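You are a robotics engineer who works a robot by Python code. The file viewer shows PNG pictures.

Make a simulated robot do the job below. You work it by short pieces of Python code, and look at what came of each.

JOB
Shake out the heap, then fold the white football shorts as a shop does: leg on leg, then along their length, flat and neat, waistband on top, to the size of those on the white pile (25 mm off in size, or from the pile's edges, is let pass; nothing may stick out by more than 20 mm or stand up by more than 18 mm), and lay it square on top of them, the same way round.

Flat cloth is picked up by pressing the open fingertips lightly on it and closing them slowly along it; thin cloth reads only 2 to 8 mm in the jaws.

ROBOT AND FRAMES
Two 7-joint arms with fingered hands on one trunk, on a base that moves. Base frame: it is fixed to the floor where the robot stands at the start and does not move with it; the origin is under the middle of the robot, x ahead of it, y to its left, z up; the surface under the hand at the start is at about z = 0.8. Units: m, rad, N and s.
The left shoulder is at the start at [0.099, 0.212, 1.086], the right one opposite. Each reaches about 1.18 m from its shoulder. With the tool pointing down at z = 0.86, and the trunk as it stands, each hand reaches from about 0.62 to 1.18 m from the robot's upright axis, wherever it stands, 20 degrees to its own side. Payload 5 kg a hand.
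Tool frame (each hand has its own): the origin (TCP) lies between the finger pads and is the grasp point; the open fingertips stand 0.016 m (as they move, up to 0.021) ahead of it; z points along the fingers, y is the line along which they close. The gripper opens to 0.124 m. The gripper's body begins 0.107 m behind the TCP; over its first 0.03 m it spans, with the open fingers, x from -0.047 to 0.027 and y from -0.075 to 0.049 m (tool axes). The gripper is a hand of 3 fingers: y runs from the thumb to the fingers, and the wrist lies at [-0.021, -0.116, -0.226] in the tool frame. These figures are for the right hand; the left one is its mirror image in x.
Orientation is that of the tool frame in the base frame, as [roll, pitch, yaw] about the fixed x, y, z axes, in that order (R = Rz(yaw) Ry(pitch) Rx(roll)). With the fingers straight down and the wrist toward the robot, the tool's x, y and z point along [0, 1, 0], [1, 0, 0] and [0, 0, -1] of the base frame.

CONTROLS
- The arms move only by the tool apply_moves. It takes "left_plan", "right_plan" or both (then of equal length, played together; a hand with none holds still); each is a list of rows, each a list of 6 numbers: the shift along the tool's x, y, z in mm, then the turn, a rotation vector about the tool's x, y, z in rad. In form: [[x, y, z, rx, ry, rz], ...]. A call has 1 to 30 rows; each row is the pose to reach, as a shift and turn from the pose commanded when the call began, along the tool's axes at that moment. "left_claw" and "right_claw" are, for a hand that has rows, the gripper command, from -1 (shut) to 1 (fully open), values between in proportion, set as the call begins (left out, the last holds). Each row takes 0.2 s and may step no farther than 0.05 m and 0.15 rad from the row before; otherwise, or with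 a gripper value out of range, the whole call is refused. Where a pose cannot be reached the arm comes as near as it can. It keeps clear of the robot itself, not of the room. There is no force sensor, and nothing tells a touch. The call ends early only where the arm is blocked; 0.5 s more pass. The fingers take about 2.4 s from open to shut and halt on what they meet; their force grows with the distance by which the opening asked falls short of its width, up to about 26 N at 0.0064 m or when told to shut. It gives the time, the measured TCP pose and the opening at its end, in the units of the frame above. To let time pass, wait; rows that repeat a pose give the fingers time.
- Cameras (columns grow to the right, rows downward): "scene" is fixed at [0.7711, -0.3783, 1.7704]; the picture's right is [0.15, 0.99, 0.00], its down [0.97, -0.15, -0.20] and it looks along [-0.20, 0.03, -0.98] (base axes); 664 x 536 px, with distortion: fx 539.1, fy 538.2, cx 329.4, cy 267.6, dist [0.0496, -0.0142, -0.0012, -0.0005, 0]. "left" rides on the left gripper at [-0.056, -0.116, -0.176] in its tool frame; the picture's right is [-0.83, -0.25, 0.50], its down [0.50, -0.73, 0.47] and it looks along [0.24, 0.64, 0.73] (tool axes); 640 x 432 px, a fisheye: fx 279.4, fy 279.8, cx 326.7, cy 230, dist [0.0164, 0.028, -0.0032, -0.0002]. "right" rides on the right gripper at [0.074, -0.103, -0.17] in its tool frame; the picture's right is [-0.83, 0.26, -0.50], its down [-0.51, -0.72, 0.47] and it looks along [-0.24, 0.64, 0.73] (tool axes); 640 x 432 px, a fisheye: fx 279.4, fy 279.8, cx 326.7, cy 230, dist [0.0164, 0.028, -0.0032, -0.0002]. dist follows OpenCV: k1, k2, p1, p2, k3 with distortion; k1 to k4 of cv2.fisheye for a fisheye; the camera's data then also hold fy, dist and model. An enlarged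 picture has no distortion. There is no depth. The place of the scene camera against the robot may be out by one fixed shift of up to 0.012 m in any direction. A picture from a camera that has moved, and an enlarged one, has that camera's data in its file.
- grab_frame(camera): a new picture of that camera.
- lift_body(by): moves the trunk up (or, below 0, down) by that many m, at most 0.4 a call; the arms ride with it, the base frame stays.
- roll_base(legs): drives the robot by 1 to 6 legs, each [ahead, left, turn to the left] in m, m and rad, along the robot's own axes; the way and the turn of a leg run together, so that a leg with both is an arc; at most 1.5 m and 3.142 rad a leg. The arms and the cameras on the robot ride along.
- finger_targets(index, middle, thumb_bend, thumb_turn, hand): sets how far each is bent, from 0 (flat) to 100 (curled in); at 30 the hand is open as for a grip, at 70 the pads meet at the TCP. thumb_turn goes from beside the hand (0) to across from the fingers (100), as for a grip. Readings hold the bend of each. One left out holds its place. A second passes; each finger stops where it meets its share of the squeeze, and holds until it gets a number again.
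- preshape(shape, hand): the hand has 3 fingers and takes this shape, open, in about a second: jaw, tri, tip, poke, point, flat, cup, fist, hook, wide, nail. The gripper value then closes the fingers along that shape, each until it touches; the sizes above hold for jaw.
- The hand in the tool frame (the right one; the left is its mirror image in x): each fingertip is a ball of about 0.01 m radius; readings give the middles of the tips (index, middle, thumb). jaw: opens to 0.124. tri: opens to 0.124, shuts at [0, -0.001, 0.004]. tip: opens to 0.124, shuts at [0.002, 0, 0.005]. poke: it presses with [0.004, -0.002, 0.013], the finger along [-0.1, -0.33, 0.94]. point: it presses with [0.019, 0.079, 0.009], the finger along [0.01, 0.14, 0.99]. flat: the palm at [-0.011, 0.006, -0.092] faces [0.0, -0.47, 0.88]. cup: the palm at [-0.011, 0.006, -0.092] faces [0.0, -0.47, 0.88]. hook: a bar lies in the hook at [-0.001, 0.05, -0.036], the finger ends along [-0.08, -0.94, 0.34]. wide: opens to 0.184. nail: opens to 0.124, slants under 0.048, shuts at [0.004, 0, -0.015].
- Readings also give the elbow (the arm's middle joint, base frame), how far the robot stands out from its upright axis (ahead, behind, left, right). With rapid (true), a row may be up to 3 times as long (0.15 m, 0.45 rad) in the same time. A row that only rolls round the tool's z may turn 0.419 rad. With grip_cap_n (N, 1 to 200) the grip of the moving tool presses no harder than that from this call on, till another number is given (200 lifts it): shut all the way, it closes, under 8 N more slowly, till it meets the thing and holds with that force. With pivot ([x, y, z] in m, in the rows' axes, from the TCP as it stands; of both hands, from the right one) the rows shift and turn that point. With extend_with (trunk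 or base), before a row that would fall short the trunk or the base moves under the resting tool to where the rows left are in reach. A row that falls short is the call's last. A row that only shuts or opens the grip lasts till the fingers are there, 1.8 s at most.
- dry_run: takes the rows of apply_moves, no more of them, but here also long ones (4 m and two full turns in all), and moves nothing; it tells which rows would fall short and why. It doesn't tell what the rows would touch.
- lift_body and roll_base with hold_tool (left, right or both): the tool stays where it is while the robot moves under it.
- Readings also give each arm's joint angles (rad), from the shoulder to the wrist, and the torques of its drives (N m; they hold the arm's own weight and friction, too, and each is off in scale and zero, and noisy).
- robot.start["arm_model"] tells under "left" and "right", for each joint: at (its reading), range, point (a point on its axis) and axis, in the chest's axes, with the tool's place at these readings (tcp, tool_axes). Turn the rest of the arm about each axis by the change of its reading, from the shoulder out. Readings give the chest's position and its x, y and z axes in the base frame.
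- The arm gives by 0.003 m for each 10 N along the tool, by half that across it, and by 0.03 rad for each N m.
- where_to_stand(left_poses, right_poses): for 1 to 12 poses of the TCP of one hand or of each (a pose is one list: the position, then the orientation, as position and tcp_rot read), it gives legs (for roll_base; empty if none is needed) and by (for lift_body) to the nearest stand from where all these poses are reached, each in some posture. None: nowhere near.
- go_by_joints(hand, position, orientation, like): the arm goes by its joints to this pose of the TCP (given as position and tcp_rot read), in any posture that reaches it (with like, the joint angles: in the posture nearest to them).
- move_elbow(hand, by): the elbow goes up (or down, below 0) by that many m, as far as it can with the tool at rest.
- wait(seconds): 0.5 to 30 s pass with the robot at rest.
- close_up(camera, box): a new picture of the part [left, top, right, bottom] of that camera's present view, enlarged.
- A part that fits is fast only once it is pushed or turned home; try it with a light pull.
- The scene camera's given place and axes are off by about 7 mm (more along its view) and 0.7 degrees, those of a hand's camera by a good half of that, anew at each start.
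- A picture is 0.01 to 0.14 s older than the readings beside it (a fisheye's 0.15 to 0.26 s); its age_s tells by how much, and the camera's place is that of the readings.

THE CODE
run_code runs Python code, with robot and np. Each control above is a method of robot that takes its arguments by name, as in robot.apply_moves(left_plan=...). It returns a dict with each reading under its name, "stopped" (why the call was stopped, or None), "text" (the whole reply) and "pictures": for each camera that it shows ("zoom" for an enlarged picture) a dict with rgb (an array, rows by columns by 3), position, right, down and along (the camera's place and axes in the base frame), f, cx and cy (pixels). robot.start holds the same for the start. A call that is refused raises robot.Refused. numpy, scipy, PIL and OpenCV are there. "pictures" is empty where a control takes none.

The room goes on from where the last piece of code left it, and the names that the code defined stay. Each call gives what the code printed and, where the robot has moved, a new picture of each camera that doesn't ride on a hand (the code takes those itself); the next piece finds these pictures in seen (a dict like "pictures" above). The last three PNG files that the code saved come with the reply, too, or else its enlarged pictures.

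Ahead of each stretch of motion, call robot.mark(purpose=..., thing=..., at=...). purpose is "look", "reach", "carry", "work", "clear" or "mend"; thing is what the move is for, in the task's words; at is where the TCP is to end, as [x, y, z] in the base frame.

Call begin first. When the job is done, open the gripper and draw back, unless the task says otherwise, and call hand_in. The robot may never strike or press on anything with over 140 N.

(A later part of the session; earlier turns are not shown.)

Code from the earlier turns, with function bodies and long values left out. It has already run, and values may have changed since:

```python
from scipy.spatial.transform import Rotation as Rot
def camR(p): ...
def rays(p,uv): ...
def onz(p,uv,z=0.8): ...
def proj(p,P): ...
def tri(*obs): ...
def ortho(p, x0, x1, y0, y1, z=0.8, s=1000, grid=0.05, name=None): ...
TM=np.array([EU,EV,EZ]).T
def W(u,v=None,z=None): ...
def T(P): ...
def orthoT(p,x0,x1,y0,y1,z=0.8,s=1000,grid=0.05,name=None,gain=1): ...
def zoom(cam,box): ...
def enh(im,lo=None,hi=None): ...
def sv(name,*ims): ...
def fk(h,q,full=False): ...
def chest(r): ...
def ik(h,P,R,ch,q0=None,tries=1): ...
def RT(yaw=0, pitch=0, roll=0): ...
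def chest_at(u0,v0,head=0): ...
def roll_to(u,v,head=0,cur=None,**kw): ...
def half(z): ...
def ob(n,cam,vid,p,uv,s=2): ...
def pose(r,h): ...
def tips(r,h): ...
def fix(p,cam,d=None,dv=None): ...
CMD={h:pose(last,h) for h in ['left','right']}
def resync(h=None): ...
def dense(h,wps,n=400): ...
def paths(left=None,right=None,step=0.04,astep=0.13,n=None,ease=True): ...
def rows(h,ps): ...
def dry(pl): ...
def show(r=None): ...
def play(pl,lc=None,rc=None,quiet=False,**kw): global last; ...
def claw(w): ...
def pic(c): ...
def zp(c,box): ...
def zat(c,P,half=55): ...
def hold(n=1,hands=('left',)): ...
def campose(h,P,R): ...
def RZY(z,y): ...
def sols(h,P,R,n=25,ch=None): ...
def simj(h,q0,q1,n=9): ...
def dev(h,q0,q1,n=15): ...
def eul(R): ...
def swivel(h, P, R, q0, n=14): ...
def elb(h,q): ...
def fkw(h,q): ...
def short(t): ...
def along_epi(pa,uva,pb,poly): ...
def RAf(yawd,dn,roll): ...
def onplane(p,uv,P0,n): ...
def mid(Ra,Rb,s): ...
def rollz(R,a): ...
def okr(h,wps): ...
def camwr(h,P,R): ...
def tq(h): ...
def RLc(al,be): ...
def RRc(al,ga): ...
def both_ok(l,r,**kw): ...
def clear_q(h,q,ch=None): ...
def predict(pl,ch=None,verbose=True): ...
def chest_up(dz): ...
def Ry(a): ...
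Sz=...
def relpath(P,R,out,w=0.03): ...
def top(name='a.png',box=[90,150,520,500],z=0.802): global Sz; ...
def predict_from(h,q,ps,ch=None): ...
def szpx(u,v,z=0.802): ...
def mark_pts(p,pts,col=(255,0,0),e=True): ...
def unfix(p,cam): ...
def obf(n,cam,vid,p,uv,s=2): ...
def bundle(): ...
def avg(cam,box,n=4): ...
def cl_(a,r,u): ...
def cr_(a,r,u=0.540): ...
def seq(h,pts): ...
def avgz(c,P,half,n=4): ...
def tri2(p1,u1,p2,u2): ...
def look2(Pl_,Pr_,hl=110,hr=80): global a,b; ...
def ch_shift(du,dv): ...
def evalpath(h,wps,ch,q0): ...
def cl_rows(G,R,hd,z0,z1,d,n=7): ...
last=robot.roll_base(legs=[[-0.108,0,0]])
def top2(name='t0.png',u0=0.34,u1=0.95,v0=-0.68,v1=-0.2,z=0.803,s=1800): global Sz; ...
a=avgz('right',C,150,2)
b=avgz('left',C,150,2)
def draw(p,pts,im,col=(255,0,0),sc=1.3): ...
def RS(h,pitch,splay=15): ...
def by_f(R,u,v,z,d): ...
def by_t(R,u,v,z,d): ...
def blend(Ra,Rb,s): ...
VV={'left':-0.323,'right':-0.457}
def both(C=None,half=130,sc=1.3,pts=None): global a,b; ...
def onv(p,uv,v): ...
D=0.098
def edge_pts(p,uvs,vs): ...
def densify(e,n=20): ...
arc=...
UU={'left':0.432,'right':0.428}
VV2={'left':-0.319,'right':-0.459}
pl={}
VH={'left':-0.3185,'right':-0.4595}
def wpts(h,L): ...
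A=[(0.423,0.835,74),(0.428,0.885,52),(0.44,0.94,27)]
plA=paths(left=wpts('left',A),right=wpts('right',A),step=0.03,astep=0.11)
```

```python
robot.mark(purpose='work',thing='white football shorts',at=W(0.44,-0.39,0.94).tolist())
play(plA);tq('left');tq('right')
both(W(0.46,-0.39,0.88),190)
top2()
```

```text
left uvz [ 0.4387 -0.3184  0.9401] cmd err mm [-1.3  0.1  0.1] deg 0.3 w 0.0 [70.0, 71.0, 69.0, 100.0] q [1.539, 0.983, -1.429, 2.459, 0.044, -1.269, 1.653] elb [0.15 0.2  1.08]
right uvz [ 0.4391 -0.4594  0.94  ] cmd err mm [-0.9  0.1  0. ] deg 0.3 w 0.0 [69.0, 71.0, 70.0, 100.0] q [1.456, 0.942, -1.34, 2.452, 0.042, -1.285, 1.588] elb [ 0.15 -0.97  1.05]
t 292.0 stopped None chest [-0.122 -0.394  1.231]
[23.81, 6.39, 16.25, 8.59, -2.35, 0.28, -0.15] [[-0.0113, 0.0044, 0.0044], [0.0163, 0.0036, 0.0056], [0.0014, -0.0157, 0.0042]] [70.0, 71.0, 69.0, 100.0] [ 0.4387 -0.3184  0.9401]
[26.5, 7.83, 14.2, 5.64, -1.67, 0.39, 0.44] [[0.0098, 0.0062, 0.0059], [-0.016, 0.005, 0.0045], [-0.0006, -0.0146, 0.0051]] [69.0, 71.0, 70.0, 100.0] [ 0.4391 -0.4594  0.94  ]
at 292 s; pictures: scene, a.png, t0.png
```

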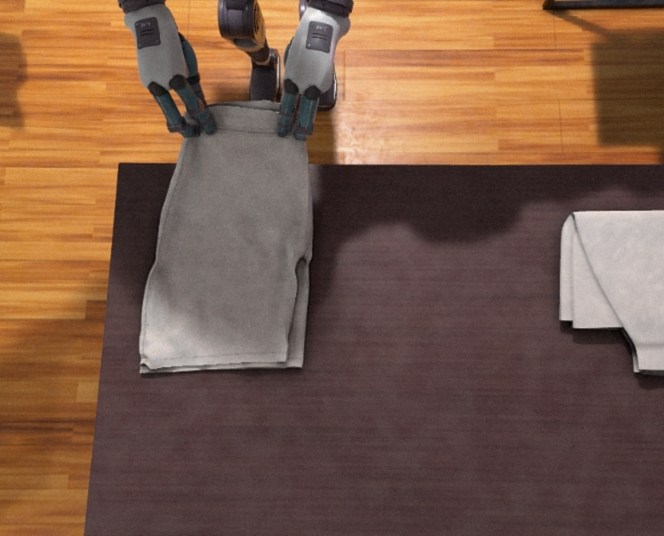

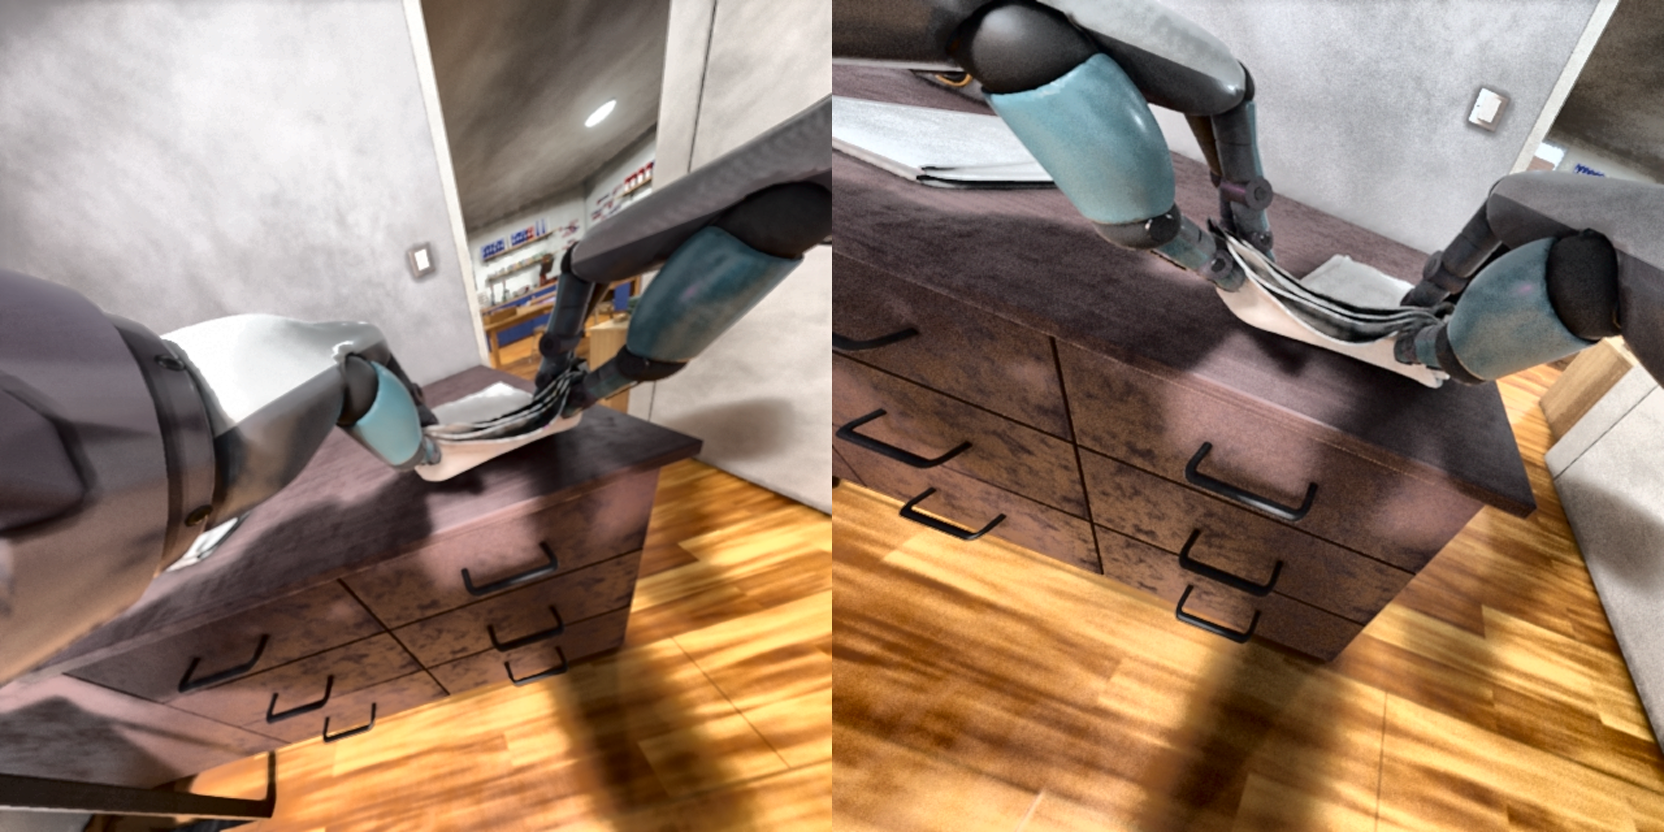

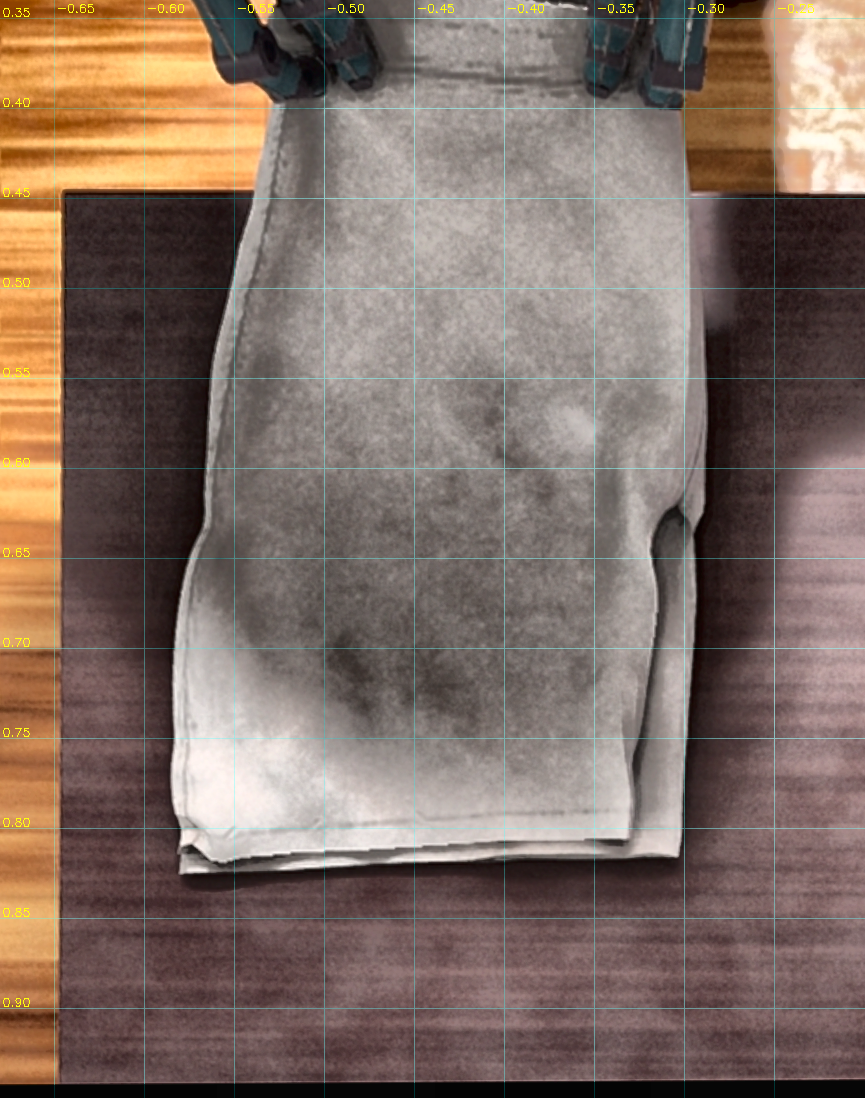

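```python
robot.mark(purpose='work',thing='white football shorts',at=W(0.35,-0.39,1.03).tolist())
last=robot.roll_base(legs=[[-0.095,0,0]]);resync();print(last['stopped'])
VH={h:float(T(CMD[h][0])[1]) for h in VH};print(VH,T(CMD['left'][0]),T(CMD['right'][0]))
pl=paths(left=[(W(0.350,VH['left']-0.002,1.028),RS('left',8))],right=[(W(0.346,VH['right']-0.002,1.033),RS('right',8))],step=0.022,astep=0.1)
dry(pl);c=predict(pl)
if not last['stopped'] and min(c.values())>0.05:
    play(pl);top2(u0=0.30,u1=0.80)
    both(W(0.46,-0.40,0.86),190)
```

```text
None
{'left': -0.3193492125420573, 'right': -0.4603053385086668} [ 0.34714949 -0.31934921  0.9394    ] [ 0.34700613 -0.46030534  0.9395    ]
6 rows: every row is in reach
left fingertips at the last pose, as now bent (base frame): [[0.295, -0.385, 1.027], [0.3, -0.36, 1.021], [0.278, -0.371, 1.022]]
right fingertips at the last pose, as now bent (base frame): [[0.273, -0.502, 1.031], [0.27, -0.527, 1.025], [0.253, -0.509, 1.027]]
left min clearance 0.348 at row 1 ik err 0.000 [ 1.8   0.94 -1.28  2.39  0.78 -1.38  1.51] elbow [0.11 0.18 1.15]
right min clearance 0.344 at row 1 ik err 0.000 [ 1.72  0.9  -1.17  2.39  0.77 -1.44  1.47] elbow [ 0.11 -0.96  1.13]
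left uvz [ 0.3488 -0.321   1.0281] cmd err mm [-1.2  0.3  0.1] deg 0.4 w 0.0 [70.0, 71.0, 70.0, 100.0] q [1.798, 0.942, -1.271, 2.393, 0.77, -1.382, 1.51] elb [0.11 0.18 1.15]
right uvz [ 0.3446 -0.4621  1.0331] cmd err mm [-1.4  0.2  0.1] deg 0.3 w 0.0 [69.0, 71.0, 70.0, 100.0] q [1.717, 0.902, -1.166, 2.395, 0.768, -1.44, 1.466] elb [ 0.11 -0.96  1.12]
t 295.7 stopped None chest [-0.215 -0.394  1.231]
at 296 s; pictures: scene, t0.png, a.png
```

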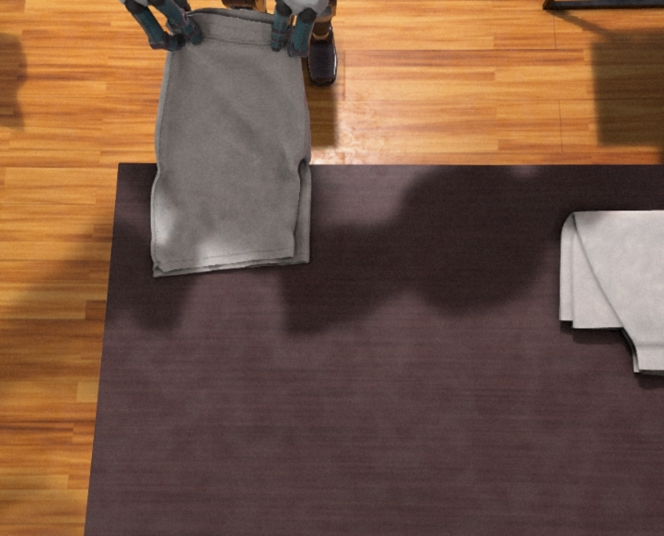

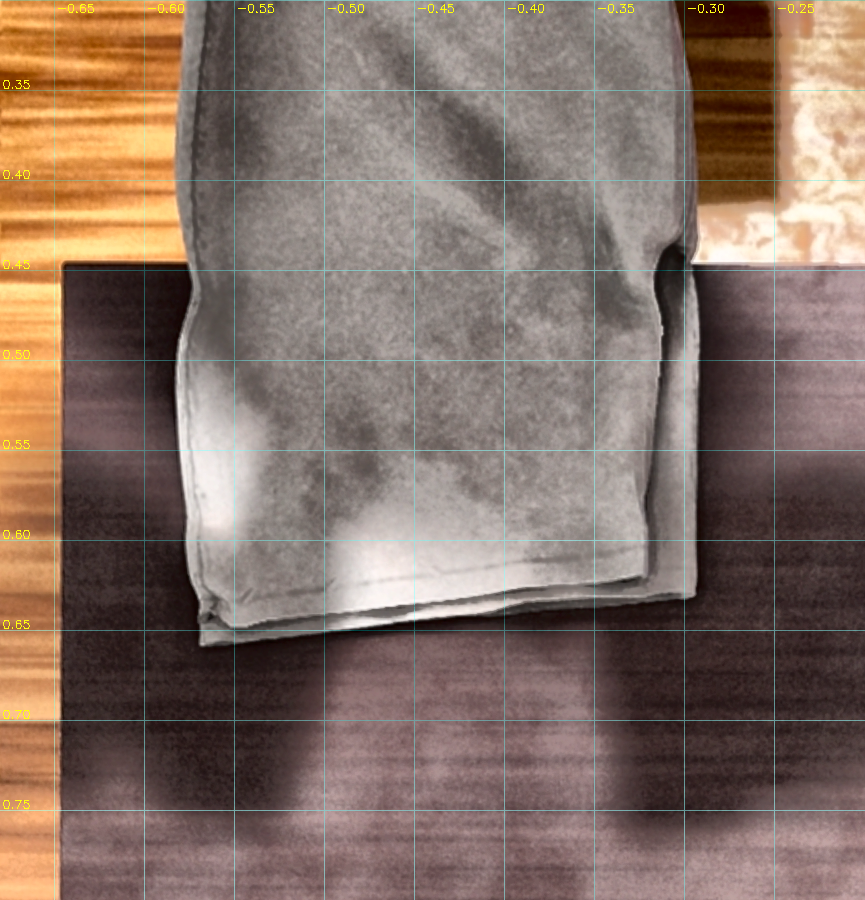

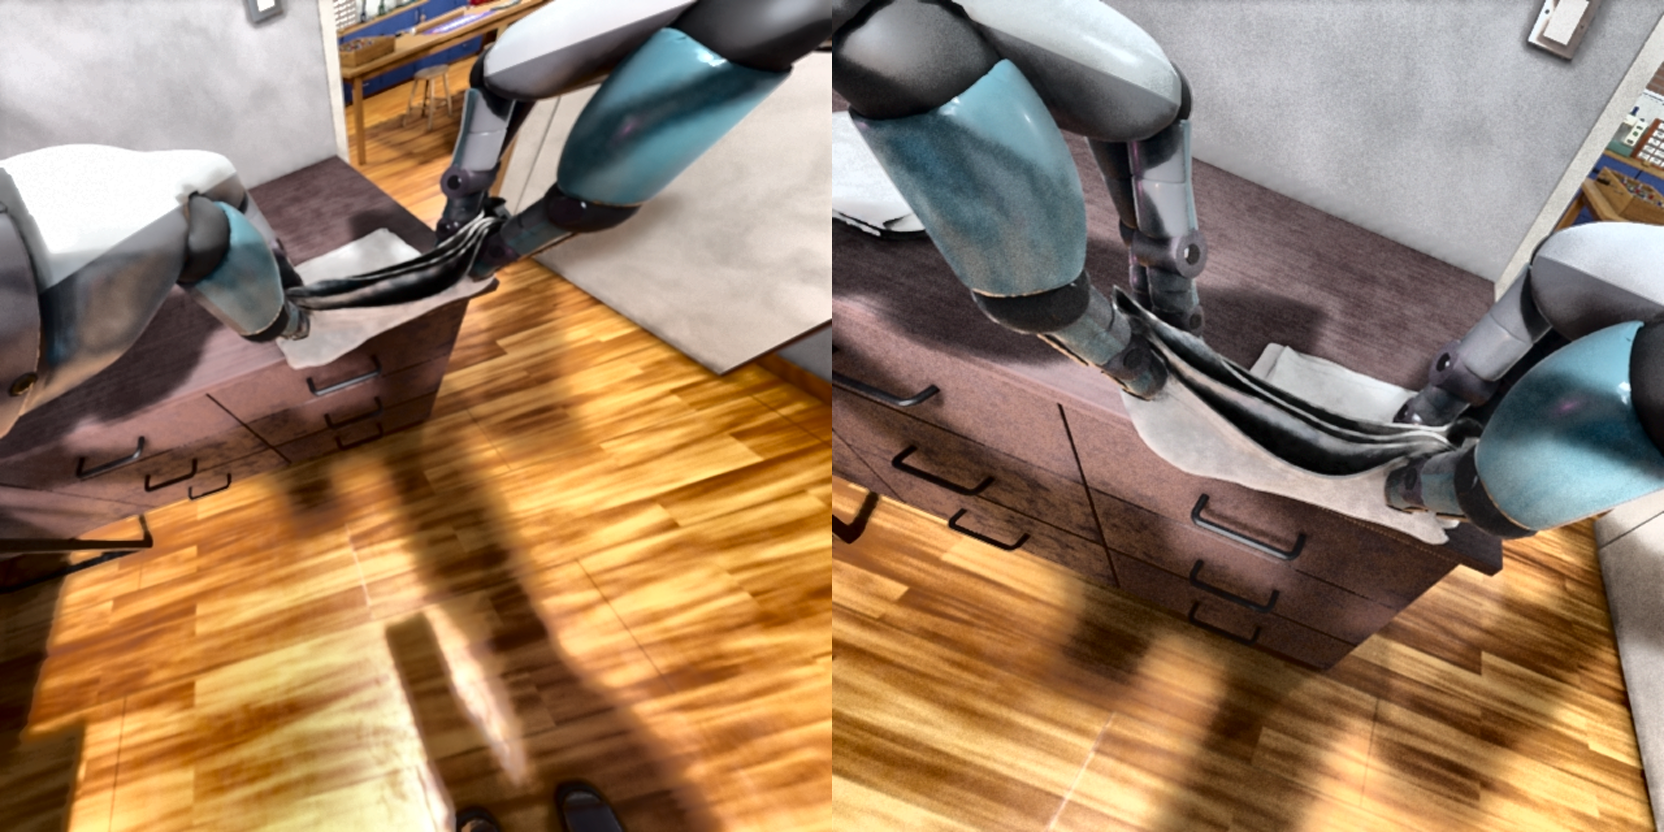

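```python
def rotT(axis,deg): return TM@Rot.from_euler(axis,deg,degrees=True).as_matrix()@TM.T
pl=paths(left=[(W(0.348,-0.294,1.044),rotT('x',-7)@RS('left',4))],right=[(W(0.344,-0.433,1.069),rotT('x',-7)@RS('right',4))],step=0.012,astep=0.1)
dry(pl);c=predict(pl)
if min(c.values())>0.05:
    robot.mark(purpose='work',thing='white football shorts',at=W(0.344,-0.433,1.069).tolist())
    play(pl);top2(u0=0.30,u1=0.80)
```

```text
5 rows: every row is in reach
left fingertips at the last pose, as now bent (base frame): [[0.297, -0.356, 1.044], [0.301, -0.335, 1.035], [0.278, -0.343, 1.038]]
right fingertips at the last pose, as now bent (base frame): [[0.275, -0.474, 1.065], [0.272, -0.498, 1.063], [0.255, -0.481, 1.064]]
left min clearance 0.405 at row 1 ik err 0.000 [ 1.78  1.06 -1.21  2.37  0.94 -1.23  1.47] elbow [0.06 0.22 1.16]
right min clearance 0.404 at row 1 ik err 0.000 [ 1.85  0.75 -1.18  2.32  0.91 -1.65  1.44] elbow [ 0.17 -0.91  1.15]
left uvz [ 0.3465 -0.294   1.0448] cmd err mm [-1.5 -0.   0.8] deg 0.3 w 0.0 [70.0, 71.0, 70.0, 100.0] q [1.775, 1.058, -1.201, 2.375, 0.929, -1.234, 1.475] elb [0.06 0.22 1.16]
right uvz [ 0.3425 -0.433   1.0689] cmd err mm [-1.5  0.  -0.1] deg 0.1 w 0.0 [69.0, 71.0, 70.0, 100.0] q [1.855, 0.752, -1.183, 2.328, 0.909, -1.651, 1.449] elb [ 0.17 -0.91  1.16]
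t 297.4 stopped None chest [-0.215 -0.394  1.232]
at 298 s; pictures: scene, t0.png
```

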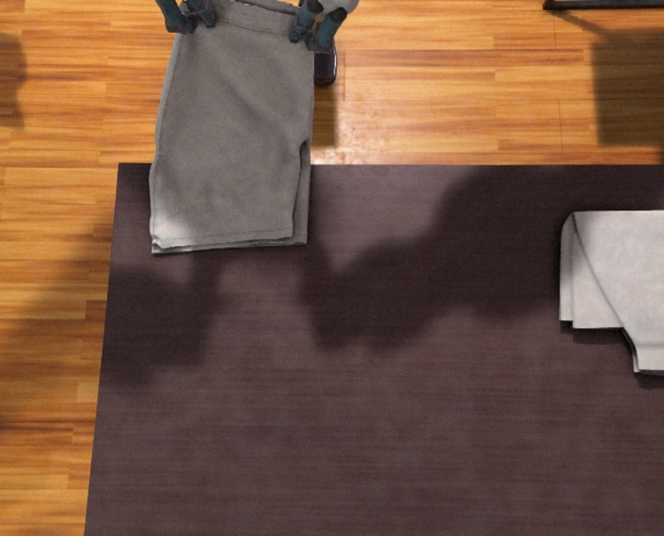

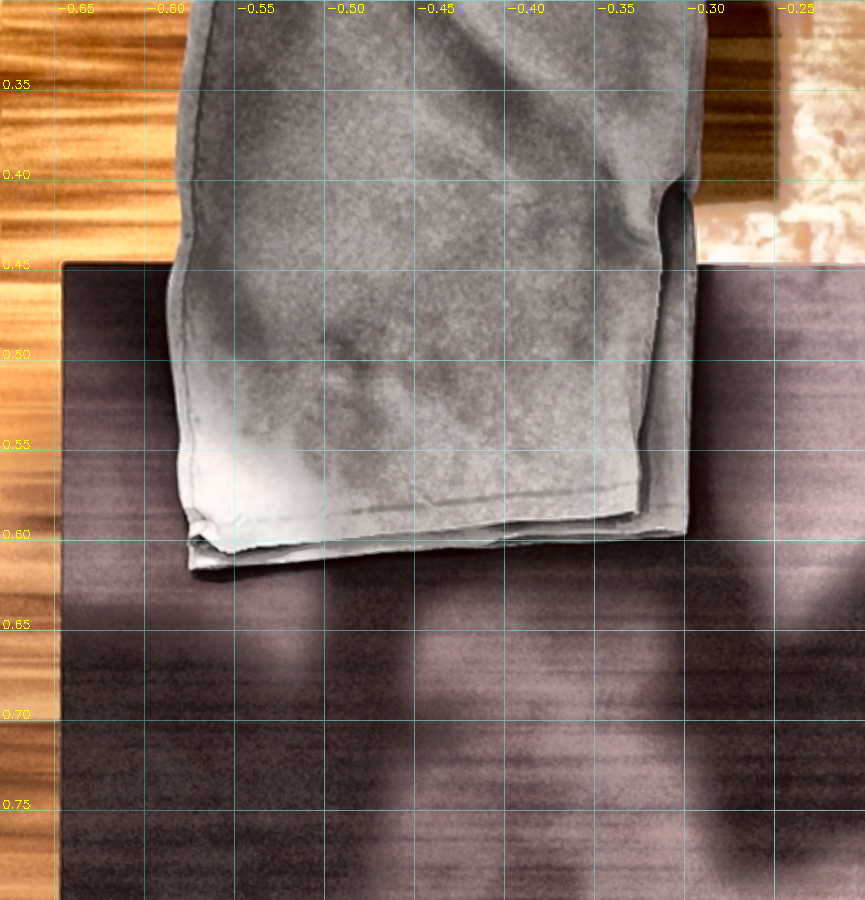

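```python
def RF(h,p,yaw=3.7,roll=0): return rotT('z',yaw)@rotT('x',roll)@RS(h,p)
def vl(u): return -0.3044+(u-0.6135)*np.tan(np.radians(3.7))
LP=[(0.385,1.015,-2,0.020,-4),(0.435,0.988,-9,0.012,-3),(0.505,0.966,-17,0.008,-2),(0.552,0.924,-23,0.004,-1),(0.595,0.865,-28,0.001,0),(0.6135,0.831,-30,0,0)]
wl=[];wr=[]
for i,(u,z,p,dz,ro) in enumerate(LP):
    k=min(1,(i+1)/3);dv=0.012*(1-k)
    wl.append((W(u,vl(u)+dv,z),RF('left',p,3.7*k,ro)));wr.append((W(u+0.012*k,vl(u)+dv-0.1405,z+dz),RF('right',p,3.7*k,ro)))
pl=paths(left=wl,right=wr,step=0.022,astep=0.1)
dry(pl);c=predict(pl)
k=[i for i,(P,R) in enumerate(pl['left']) if T(P)[2]<0.875][0];print(k,len(pl['left']))
if min(c.values())>0.05:
    robot.mark(purpose='work',thing='white football shorts',at=wr[-1][0].tolist())
    rest={h:pl[h][k+1:] for h in pl}
    play({h:pl[h][:k+1] for h in pl});top2(u0=0.33,u1=0.80)
    both(W(0.50,-0.41,0.81),190)
```

```text
22 rows: every row is in reach
left fingertips at the last pose, as now bent (base frame): [[0.556, -0.408, 0.829], [0.555, -0.386, 0.824], [0.538, -0.397, 0.837]]
right fingertips at the last pose, as now bent (base frame): [[0.548, -0.53, 0.827], [0.543, -0.554, 0.822], [0.53, -0.538, 0.835]]
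left min clearance 0.203 at row 22 ik err 0.000 [ 1.76  0.46 -1.31  1.08  1.36 -1.31  0.8 ] elbow [ 0.23 -0.    1.1 ]
right min clearance 0.200 at row 22 ik err 0.000 [ 1.74  0.33 -1.22  0.94  1.3  -1.36  0.63] elbow [ 0.24 -0.73  1.08]
18 22
left uvz [ 0.5945 -0.306   0.8654] cmd err mm [-0.7 -0.4  0.8] deg 0.4 w 0.0 [70.0, 71.0, 70.0, 100.0] q [1.796, 0.524, -1.335, 1.234, 1.349, -1.309, 0.885] elb [0.22 0.03 1.11]
right uvz [ 0.6069 -0.4465  0.8656] cmd err mm [-0.4 -0.4  0. ] deg 0.3 w 0.0 [69.0, 71.0, 70.0, 100.0] q [1.756, 0.401, -1.222, 1.114, 1.29, -1.377, 0.719] elb [ 0.24 -0.76  1.09]
t 302.7 stopped None chest [-0.215 -0.394  1.23 ]
at 303 s; pictures: scene, t0.png, a.png
```

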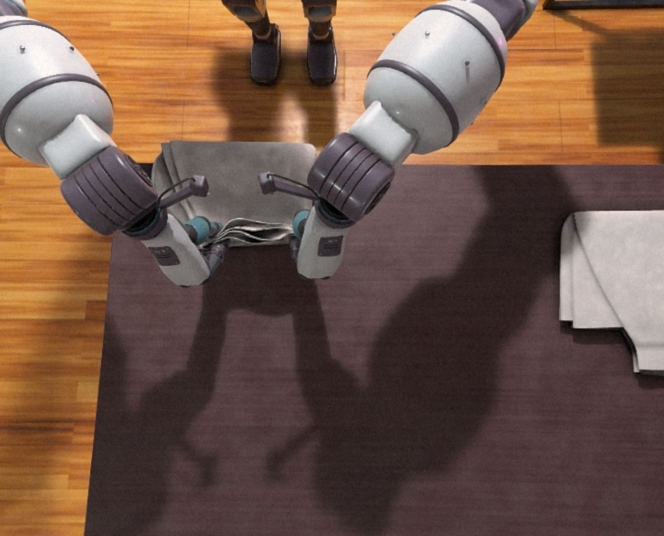

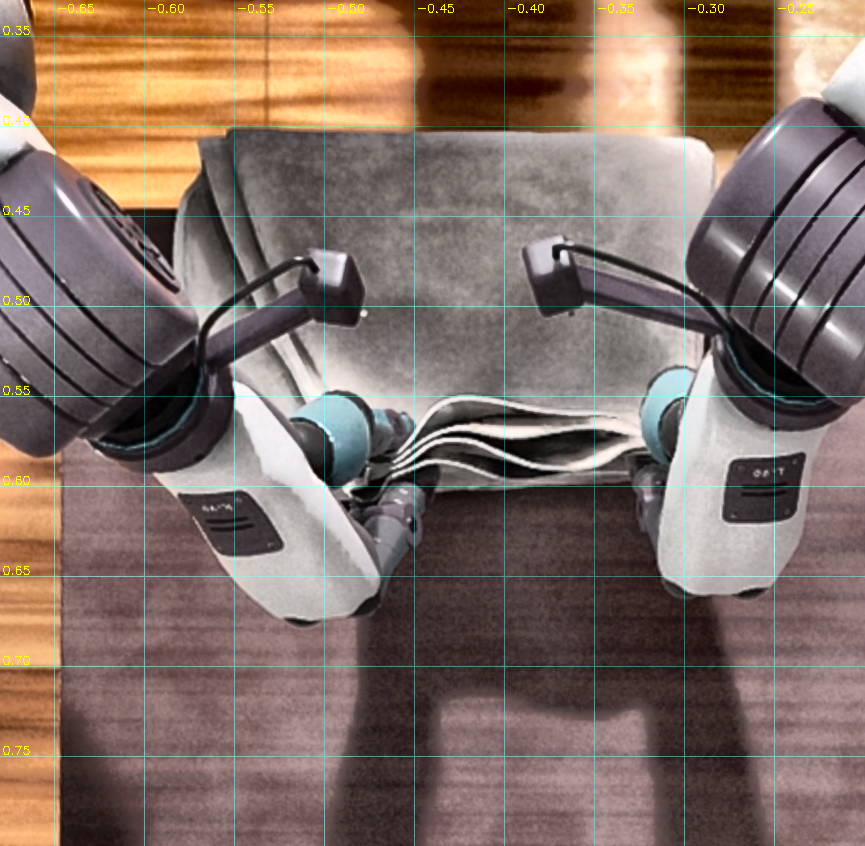

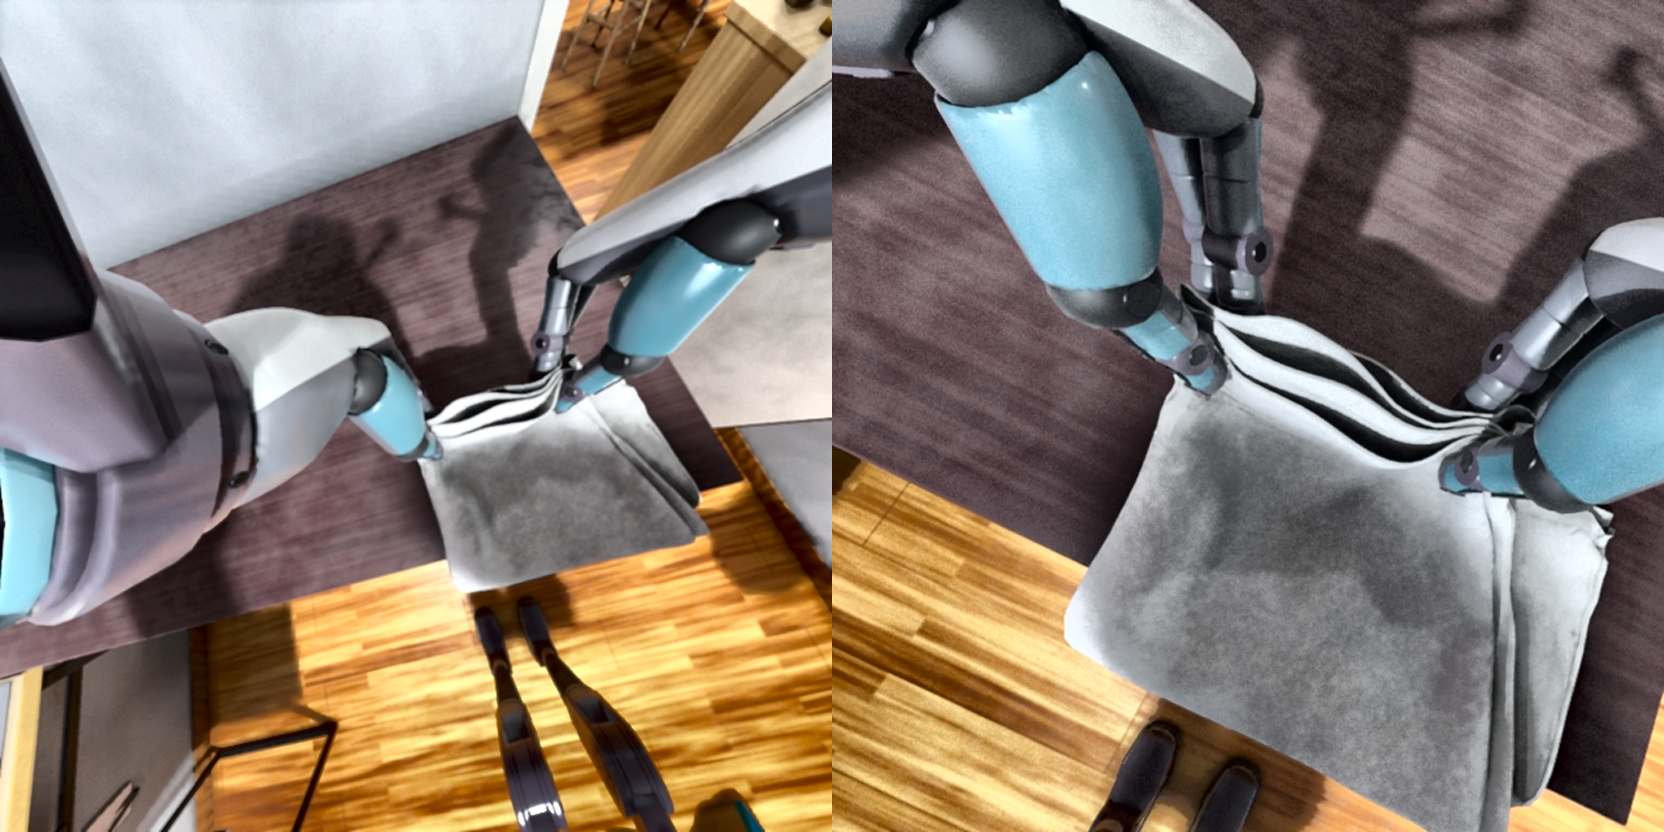

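```python
def sc_px(u,v,z=0.803): return proj(Sz,W(u,v,z))[0]
print('left corner',tri2(b,np.array([460,589])/1.3,a,np.array([236,642])/1.3))
print('right corner outer',tri2(b,np.array([692,541])/1.3,Sz,sc_px(0.401,-0.553)),'inner',tri2(b,np.array([707,534])/1.3,Sz,sc_px(0.407,-0.570)))
print('left corner sc',tri2(a,np.array([240,646])/1.3,Sz,sc_px(0.408,-0.290)))
ob=orthoT(b,0.36,0.70,-0.62,-0.25,z=0.808,s=2200,grid=0.02);oa=orthoT(a,0.36,0.70,-0.62,-0.25,z=0.808,s=2200,grid=0.02)
sv('c.png',enh(ob),enh(oa))
```

```text
left corner (array([ 0.3858, -0.2817,  0.7621]), 0.1)
right corner outer (array([ 0.3987, -0.5537,  0.8001]), 1.8) inner (array([ 0.4043, -0.5699,  0.802 ]), 4.3)
left corner sc (array([ 0.3969, -0.2914,  0.7798]), 1.6)
at 303 s; pictures: c.png
```

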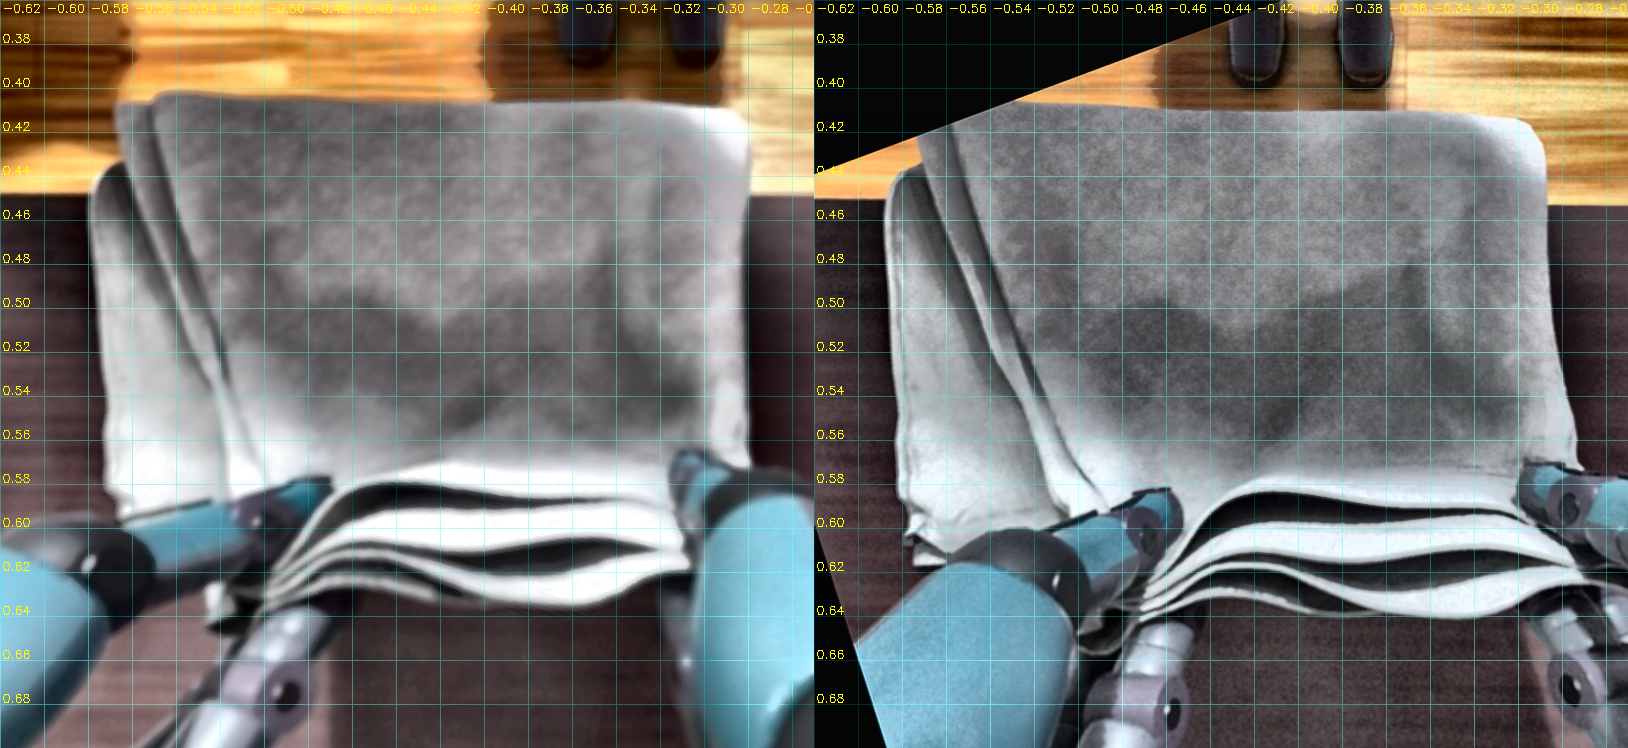

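```python
FL=np.array([0.628,vl(0.628)]);FR=np.array([0.640,vl(0.628)-0.1405])
pl=paths(left=[(W(0.615,vl(0.615),0.845),RF('left',-30)),(W(*FL,0.828),RF('left',-30))],right=[(W(0.627,vl(0.615)-0.1405,0.845),RF('right',-30)),(W(*FR,0.828),RF('right',-30))],step=0.013)
rel=[(0.0,0.831,-27,0.025),(0.002,0.832,-23,0.035),(0.005,0.832,-19,0.045),(0.009,0.831,-15,0.056),(0.014,0.830,-11,0.066),(0.020,0.829,-7,0.07),(0.026,0.830,-4,0.07),(0.030,0.838,-1,0.07),(0.030,0.855,2,0.07)]
pl2={}
for h,F in (('left',FL),('right',FR)):
    t0=T(W(*F,0.828)+RF(h,-30)@np.array([0,-0.012,0.004]))
    pl2[h]=[by_t(RF(h,p),t0[0]+du,t0[1]+du*0.065,z,d) for du,z,p,d in rel]
full={h:pl[h]+pl2[h] for h in pl};dry(full);c=predict(full)
if min(c.values())>0.05:
    robot.mark(purpose='work',thing='white football shorts',at=W(*FR,0.828).tolist())
    play(pl)
    robot.mark(purpose='clear',thing='white football shorts',at=pl2['right'][-1][0].tolist())
    play(pl2,lc=claw(0.05),rc=claw(0.05))
    both(W(0.58,-0.41,0.81),190)
    ob=orthoT(b,0.36,0.72,-0.62,-0.25,z=0.808,s=2200,grid=0.02);oa=orthoT(a,0.36,0.72,-0.62,-0.25,z=0.808,s=2200,grid=0.02)
    sv('c.png',enh(ob),enh(oa))
```

```text
14 rows: every row is in reach
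left fingertips at the last pose, as now bent (base frame): [[0.625, -0.416, 0.859], [0.627, -0.392, 0.853], [0.606, -0.403, 0.855]]
right fingertips at the last pose, as now bent (base frame): [[0.617, -0.537, 0.858], [0.614, -0.561, 0.853], [0.598, -0.545, 0.855]]
left min clearance 0.184 at row 12 ik err 0.000 [ 1.74  0.57 -1.36  1.34  0.89 -0.92  1.04] elbow [0.21 0.05 1.09]
right min clearance 0.178 at row 12 ik err 0.000 [ 1.69  0.46 -1.23  1.23  0.93 -0.93  0.81] elbow [ 0.22 -0.79  1.07]
left uvz [ 0.6263 -0.304   0.8293] cmd err mm [-1.7 -0.5  1.3] deg 0.3 w 0.0 [70.0, 71.0, 70.0, 100.0] q [1.775, 0.429, -1.326, 1.021, 1.368, -1.295, 0.761] elb [ 0.24 -0.02  1.1 ]
right uvz [ 0.6391 -0.4443  0.8285] cmd err mm [-0.9 -0.4  0.5] deg 0.3 w 0.0 [69.0, 71.0, 70.0, 100.0] q [1.752, 0.291, -1.215, 0.867, 1.3, -1.347, 0.585] elb [ 0.25 -0.71  1.09]
t 304.2 stopped None chest [-0.215 -0.394  1.23 ]
left uvz [ 0.6793 -0.3003  0.8624] cmd err mm [-1.2 -0.1  2.8] deg 0.2 w 0.0493 [53.0, 54.0, 54.0, 100.0] q [1.747, 0.576, -1.368, 1.344, 0.895, -0.913, 1.049] elb [0.21 0.05 1.1 ]
right uvz [ 0.6916 -0.4411  0.8611] cmd err mm [-0.9 -0.6  1.5] deg 0.4 w 0.0505 [54.0, 54.0, 53.0, 100.0] q [1.693, 0.463, -1.248, 1.239, 0.929, -0.925, 0.826] elb [ 0.22 -0.79  1.07]
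t 307.2 stopped None chest [-0.215 -0.394  1.232]
at 307 s; pictures: scene, a.png, c.png
```

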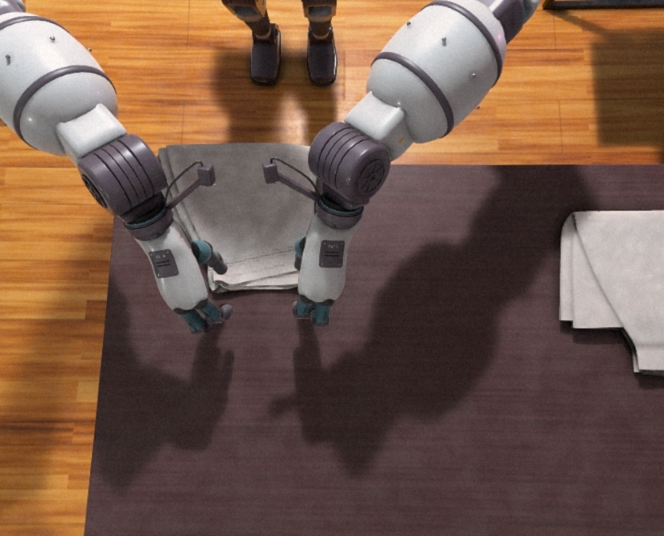

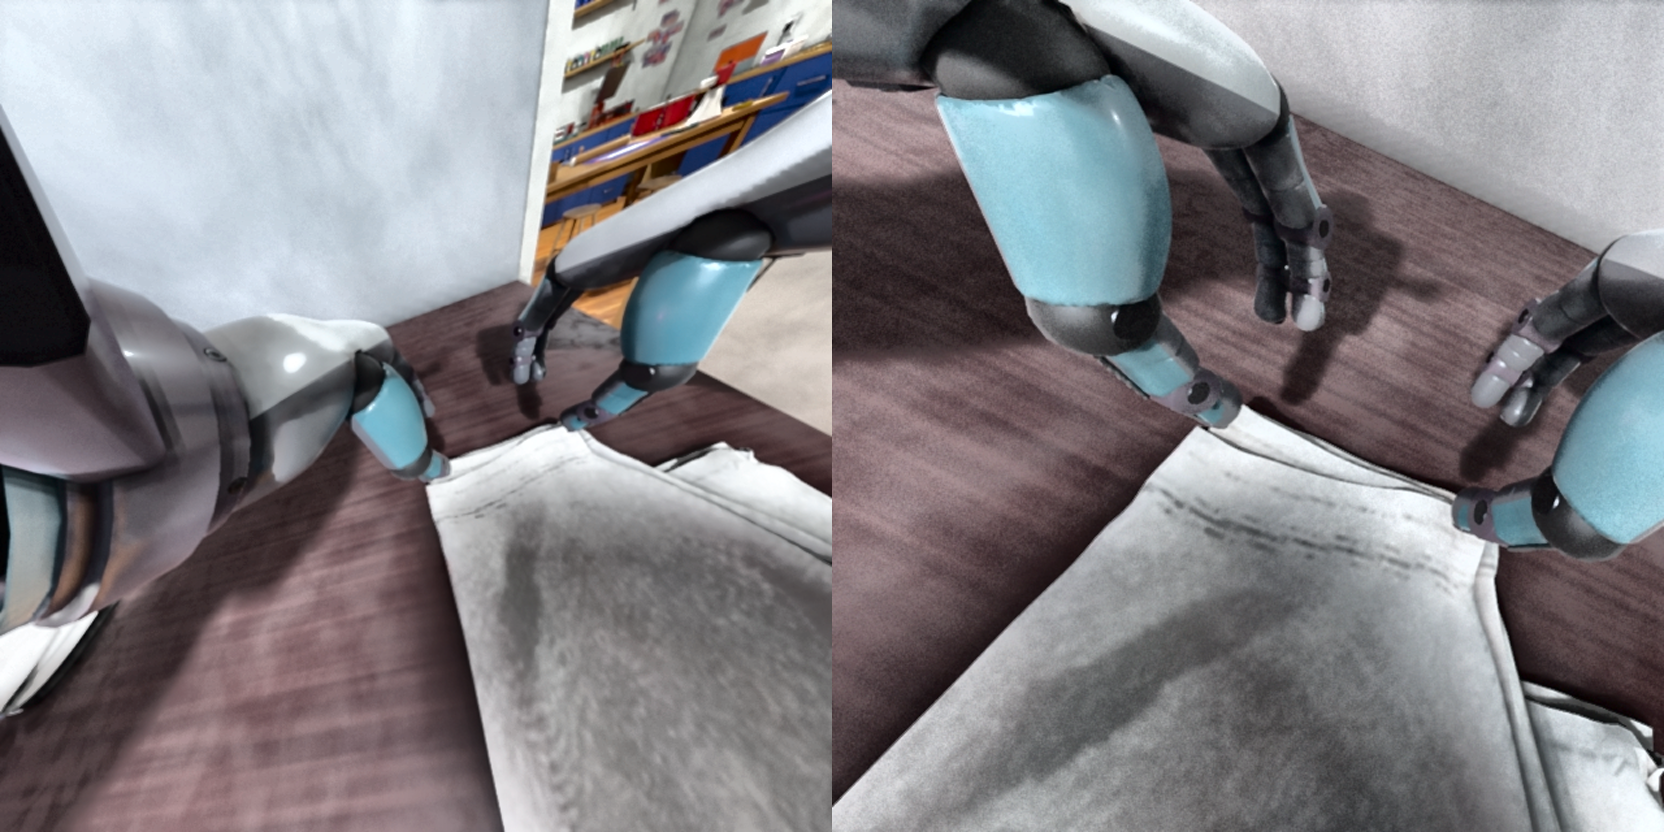

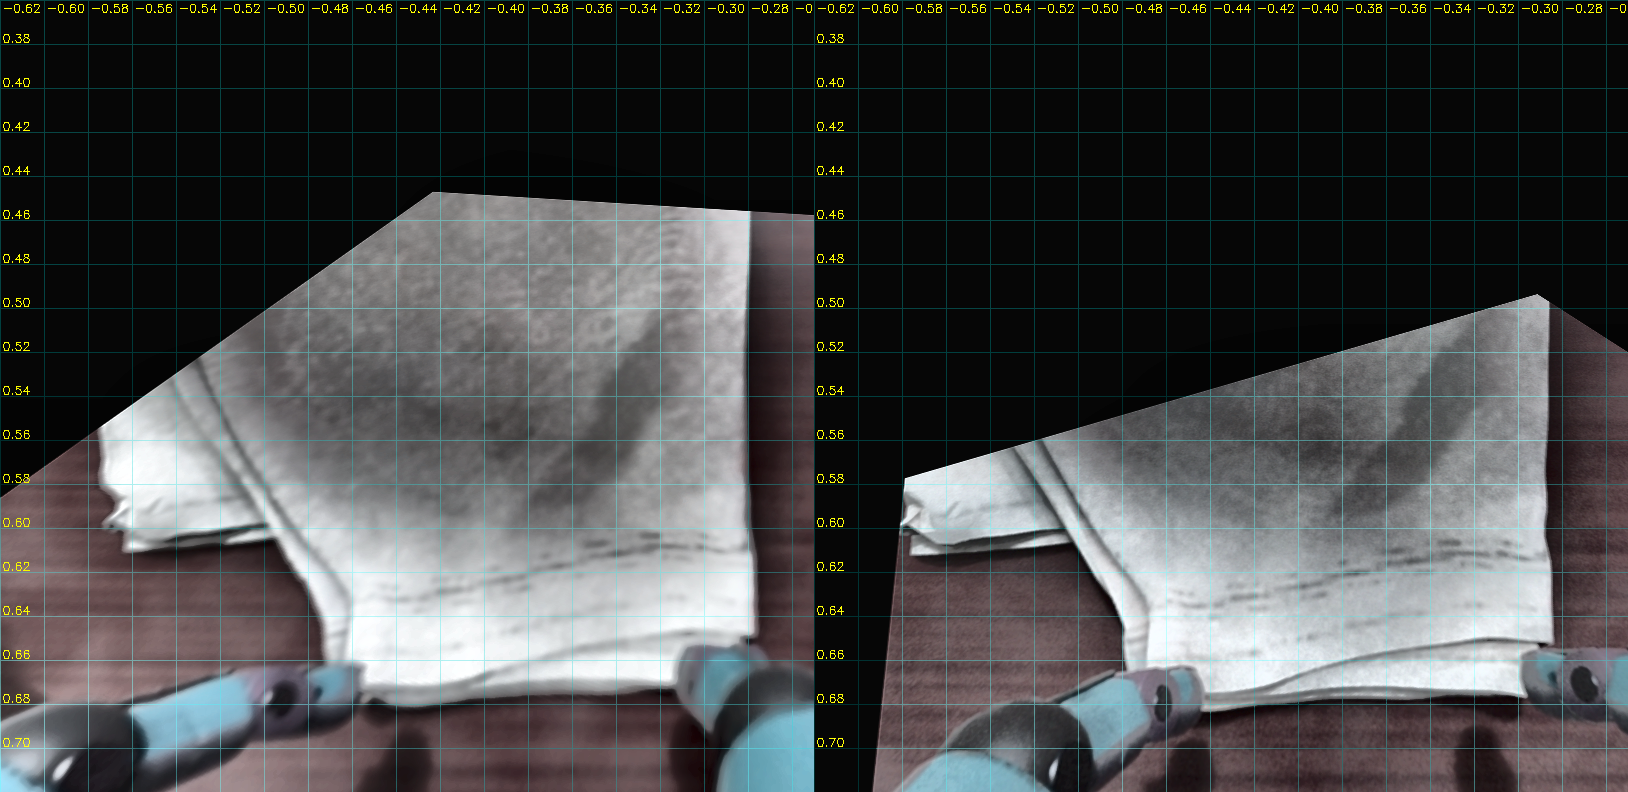

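```python
VC={'left':-0.315,'right':-0.535}
wp={}
for h in VC:
    v0=T(CMD[h][0])[1];v=VC[h]
    wp[h]=[(W(0.64,v0+(v-v0)*0.15,0.905),RF(h,10)),(W(0.50,v0+(v-v0)*0.7,0.915),RF(h,33)),(W(0.375,v,0.875),RF(h,58)),(W(0.345,v,0.80),RF(h,76))]
pl=paths(left=wp['left'],right=wp['right'],step=0.04,astep=0.125)
dry(pl);c=predict(pl)
print([np.round(T(P+R@[0,-0.05,0.004])[[0,2]],3).tolist() for P,R in pl['left']])
if min(c.values())>0.05:
    robot.mark(purpose='reach',thing='folded white football shorts',at=W(0.42,-0.535,0.81).tolist())
    play(pl,lc=claw(0.08),rc=claw(0.08))
    top2(u0=0.33,u1=0.75,v0=-0.65,v1=-0.22,z=0.808,s=2200)
    both(W(0.42,-0.425,0.79),190)
```

```text
15 rows: every row is in reach
left fingertips at the last pose, as now bent (base frame): [[0.299, -0.377, 0.834], [0.308, -0.354, 0.833], [0.284, -0.367, 0.765]]
right fingertips at the last pose, as now bent (base frame): [[0.265, -0.576, 0.834], [0.269, -0.598, 0.832], [0.248, -0.582, 0.765]]
left min clearance 0.209 at row 1 ik err 0.000 [ 1.03  0.81 -1.54  1.95 -1.51 -1.36  2.13] elbow [-0.01  0.14  0.92]
right min clearance 0.202 at row 1 ik err 0.000 [ 0.67  0.89 -1.06  1.95 -1.77 -1.    2.4 ] elbow [-0.13 -0.96  0.91]
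[[0.621, 0.87], [0.607, 0.886], [0.588, 0.893], [0.563, 0.892], [0.531, 0.891], [0.497, 0.888], [0.464, 0.885], [0.431, 0.878], [0.398, 0.865], [0.37, 0.849], [0.353, 0.832], [0.344, 0.814], [0.338, 0.792], [0.336, 0.77], [0.337, 0.751]]
left uvz [ 0.3442 -0.3154  0.801 ] cmd err mm [-0.8 -0.4  1. ] deg 0.2 w 0.0797 [44.0, 45.0, 45.0, 99.0] q [1.037, 0.806, -1.545, 1.957, -1.508, -1.363, 2.129] elb [-0.01  0.14  0.92]
right uvz [ 0.3435 -0.5358  0.8003] cmd err mm [-1.5 -0.8  0.3] deg 0.2 w 0.0781 [44.0, 44.0, 46.0, 99.0] q [0.646, 0.887, -1.023, 1.946, -1.796, -0.977, 2.414] elb [-0.13 -0.96  0.9 ]
t 311.3 stopped None chest [-0.216 -0.394  1.232]
at 311 s; pictures: scene, t0.png, a.png
```

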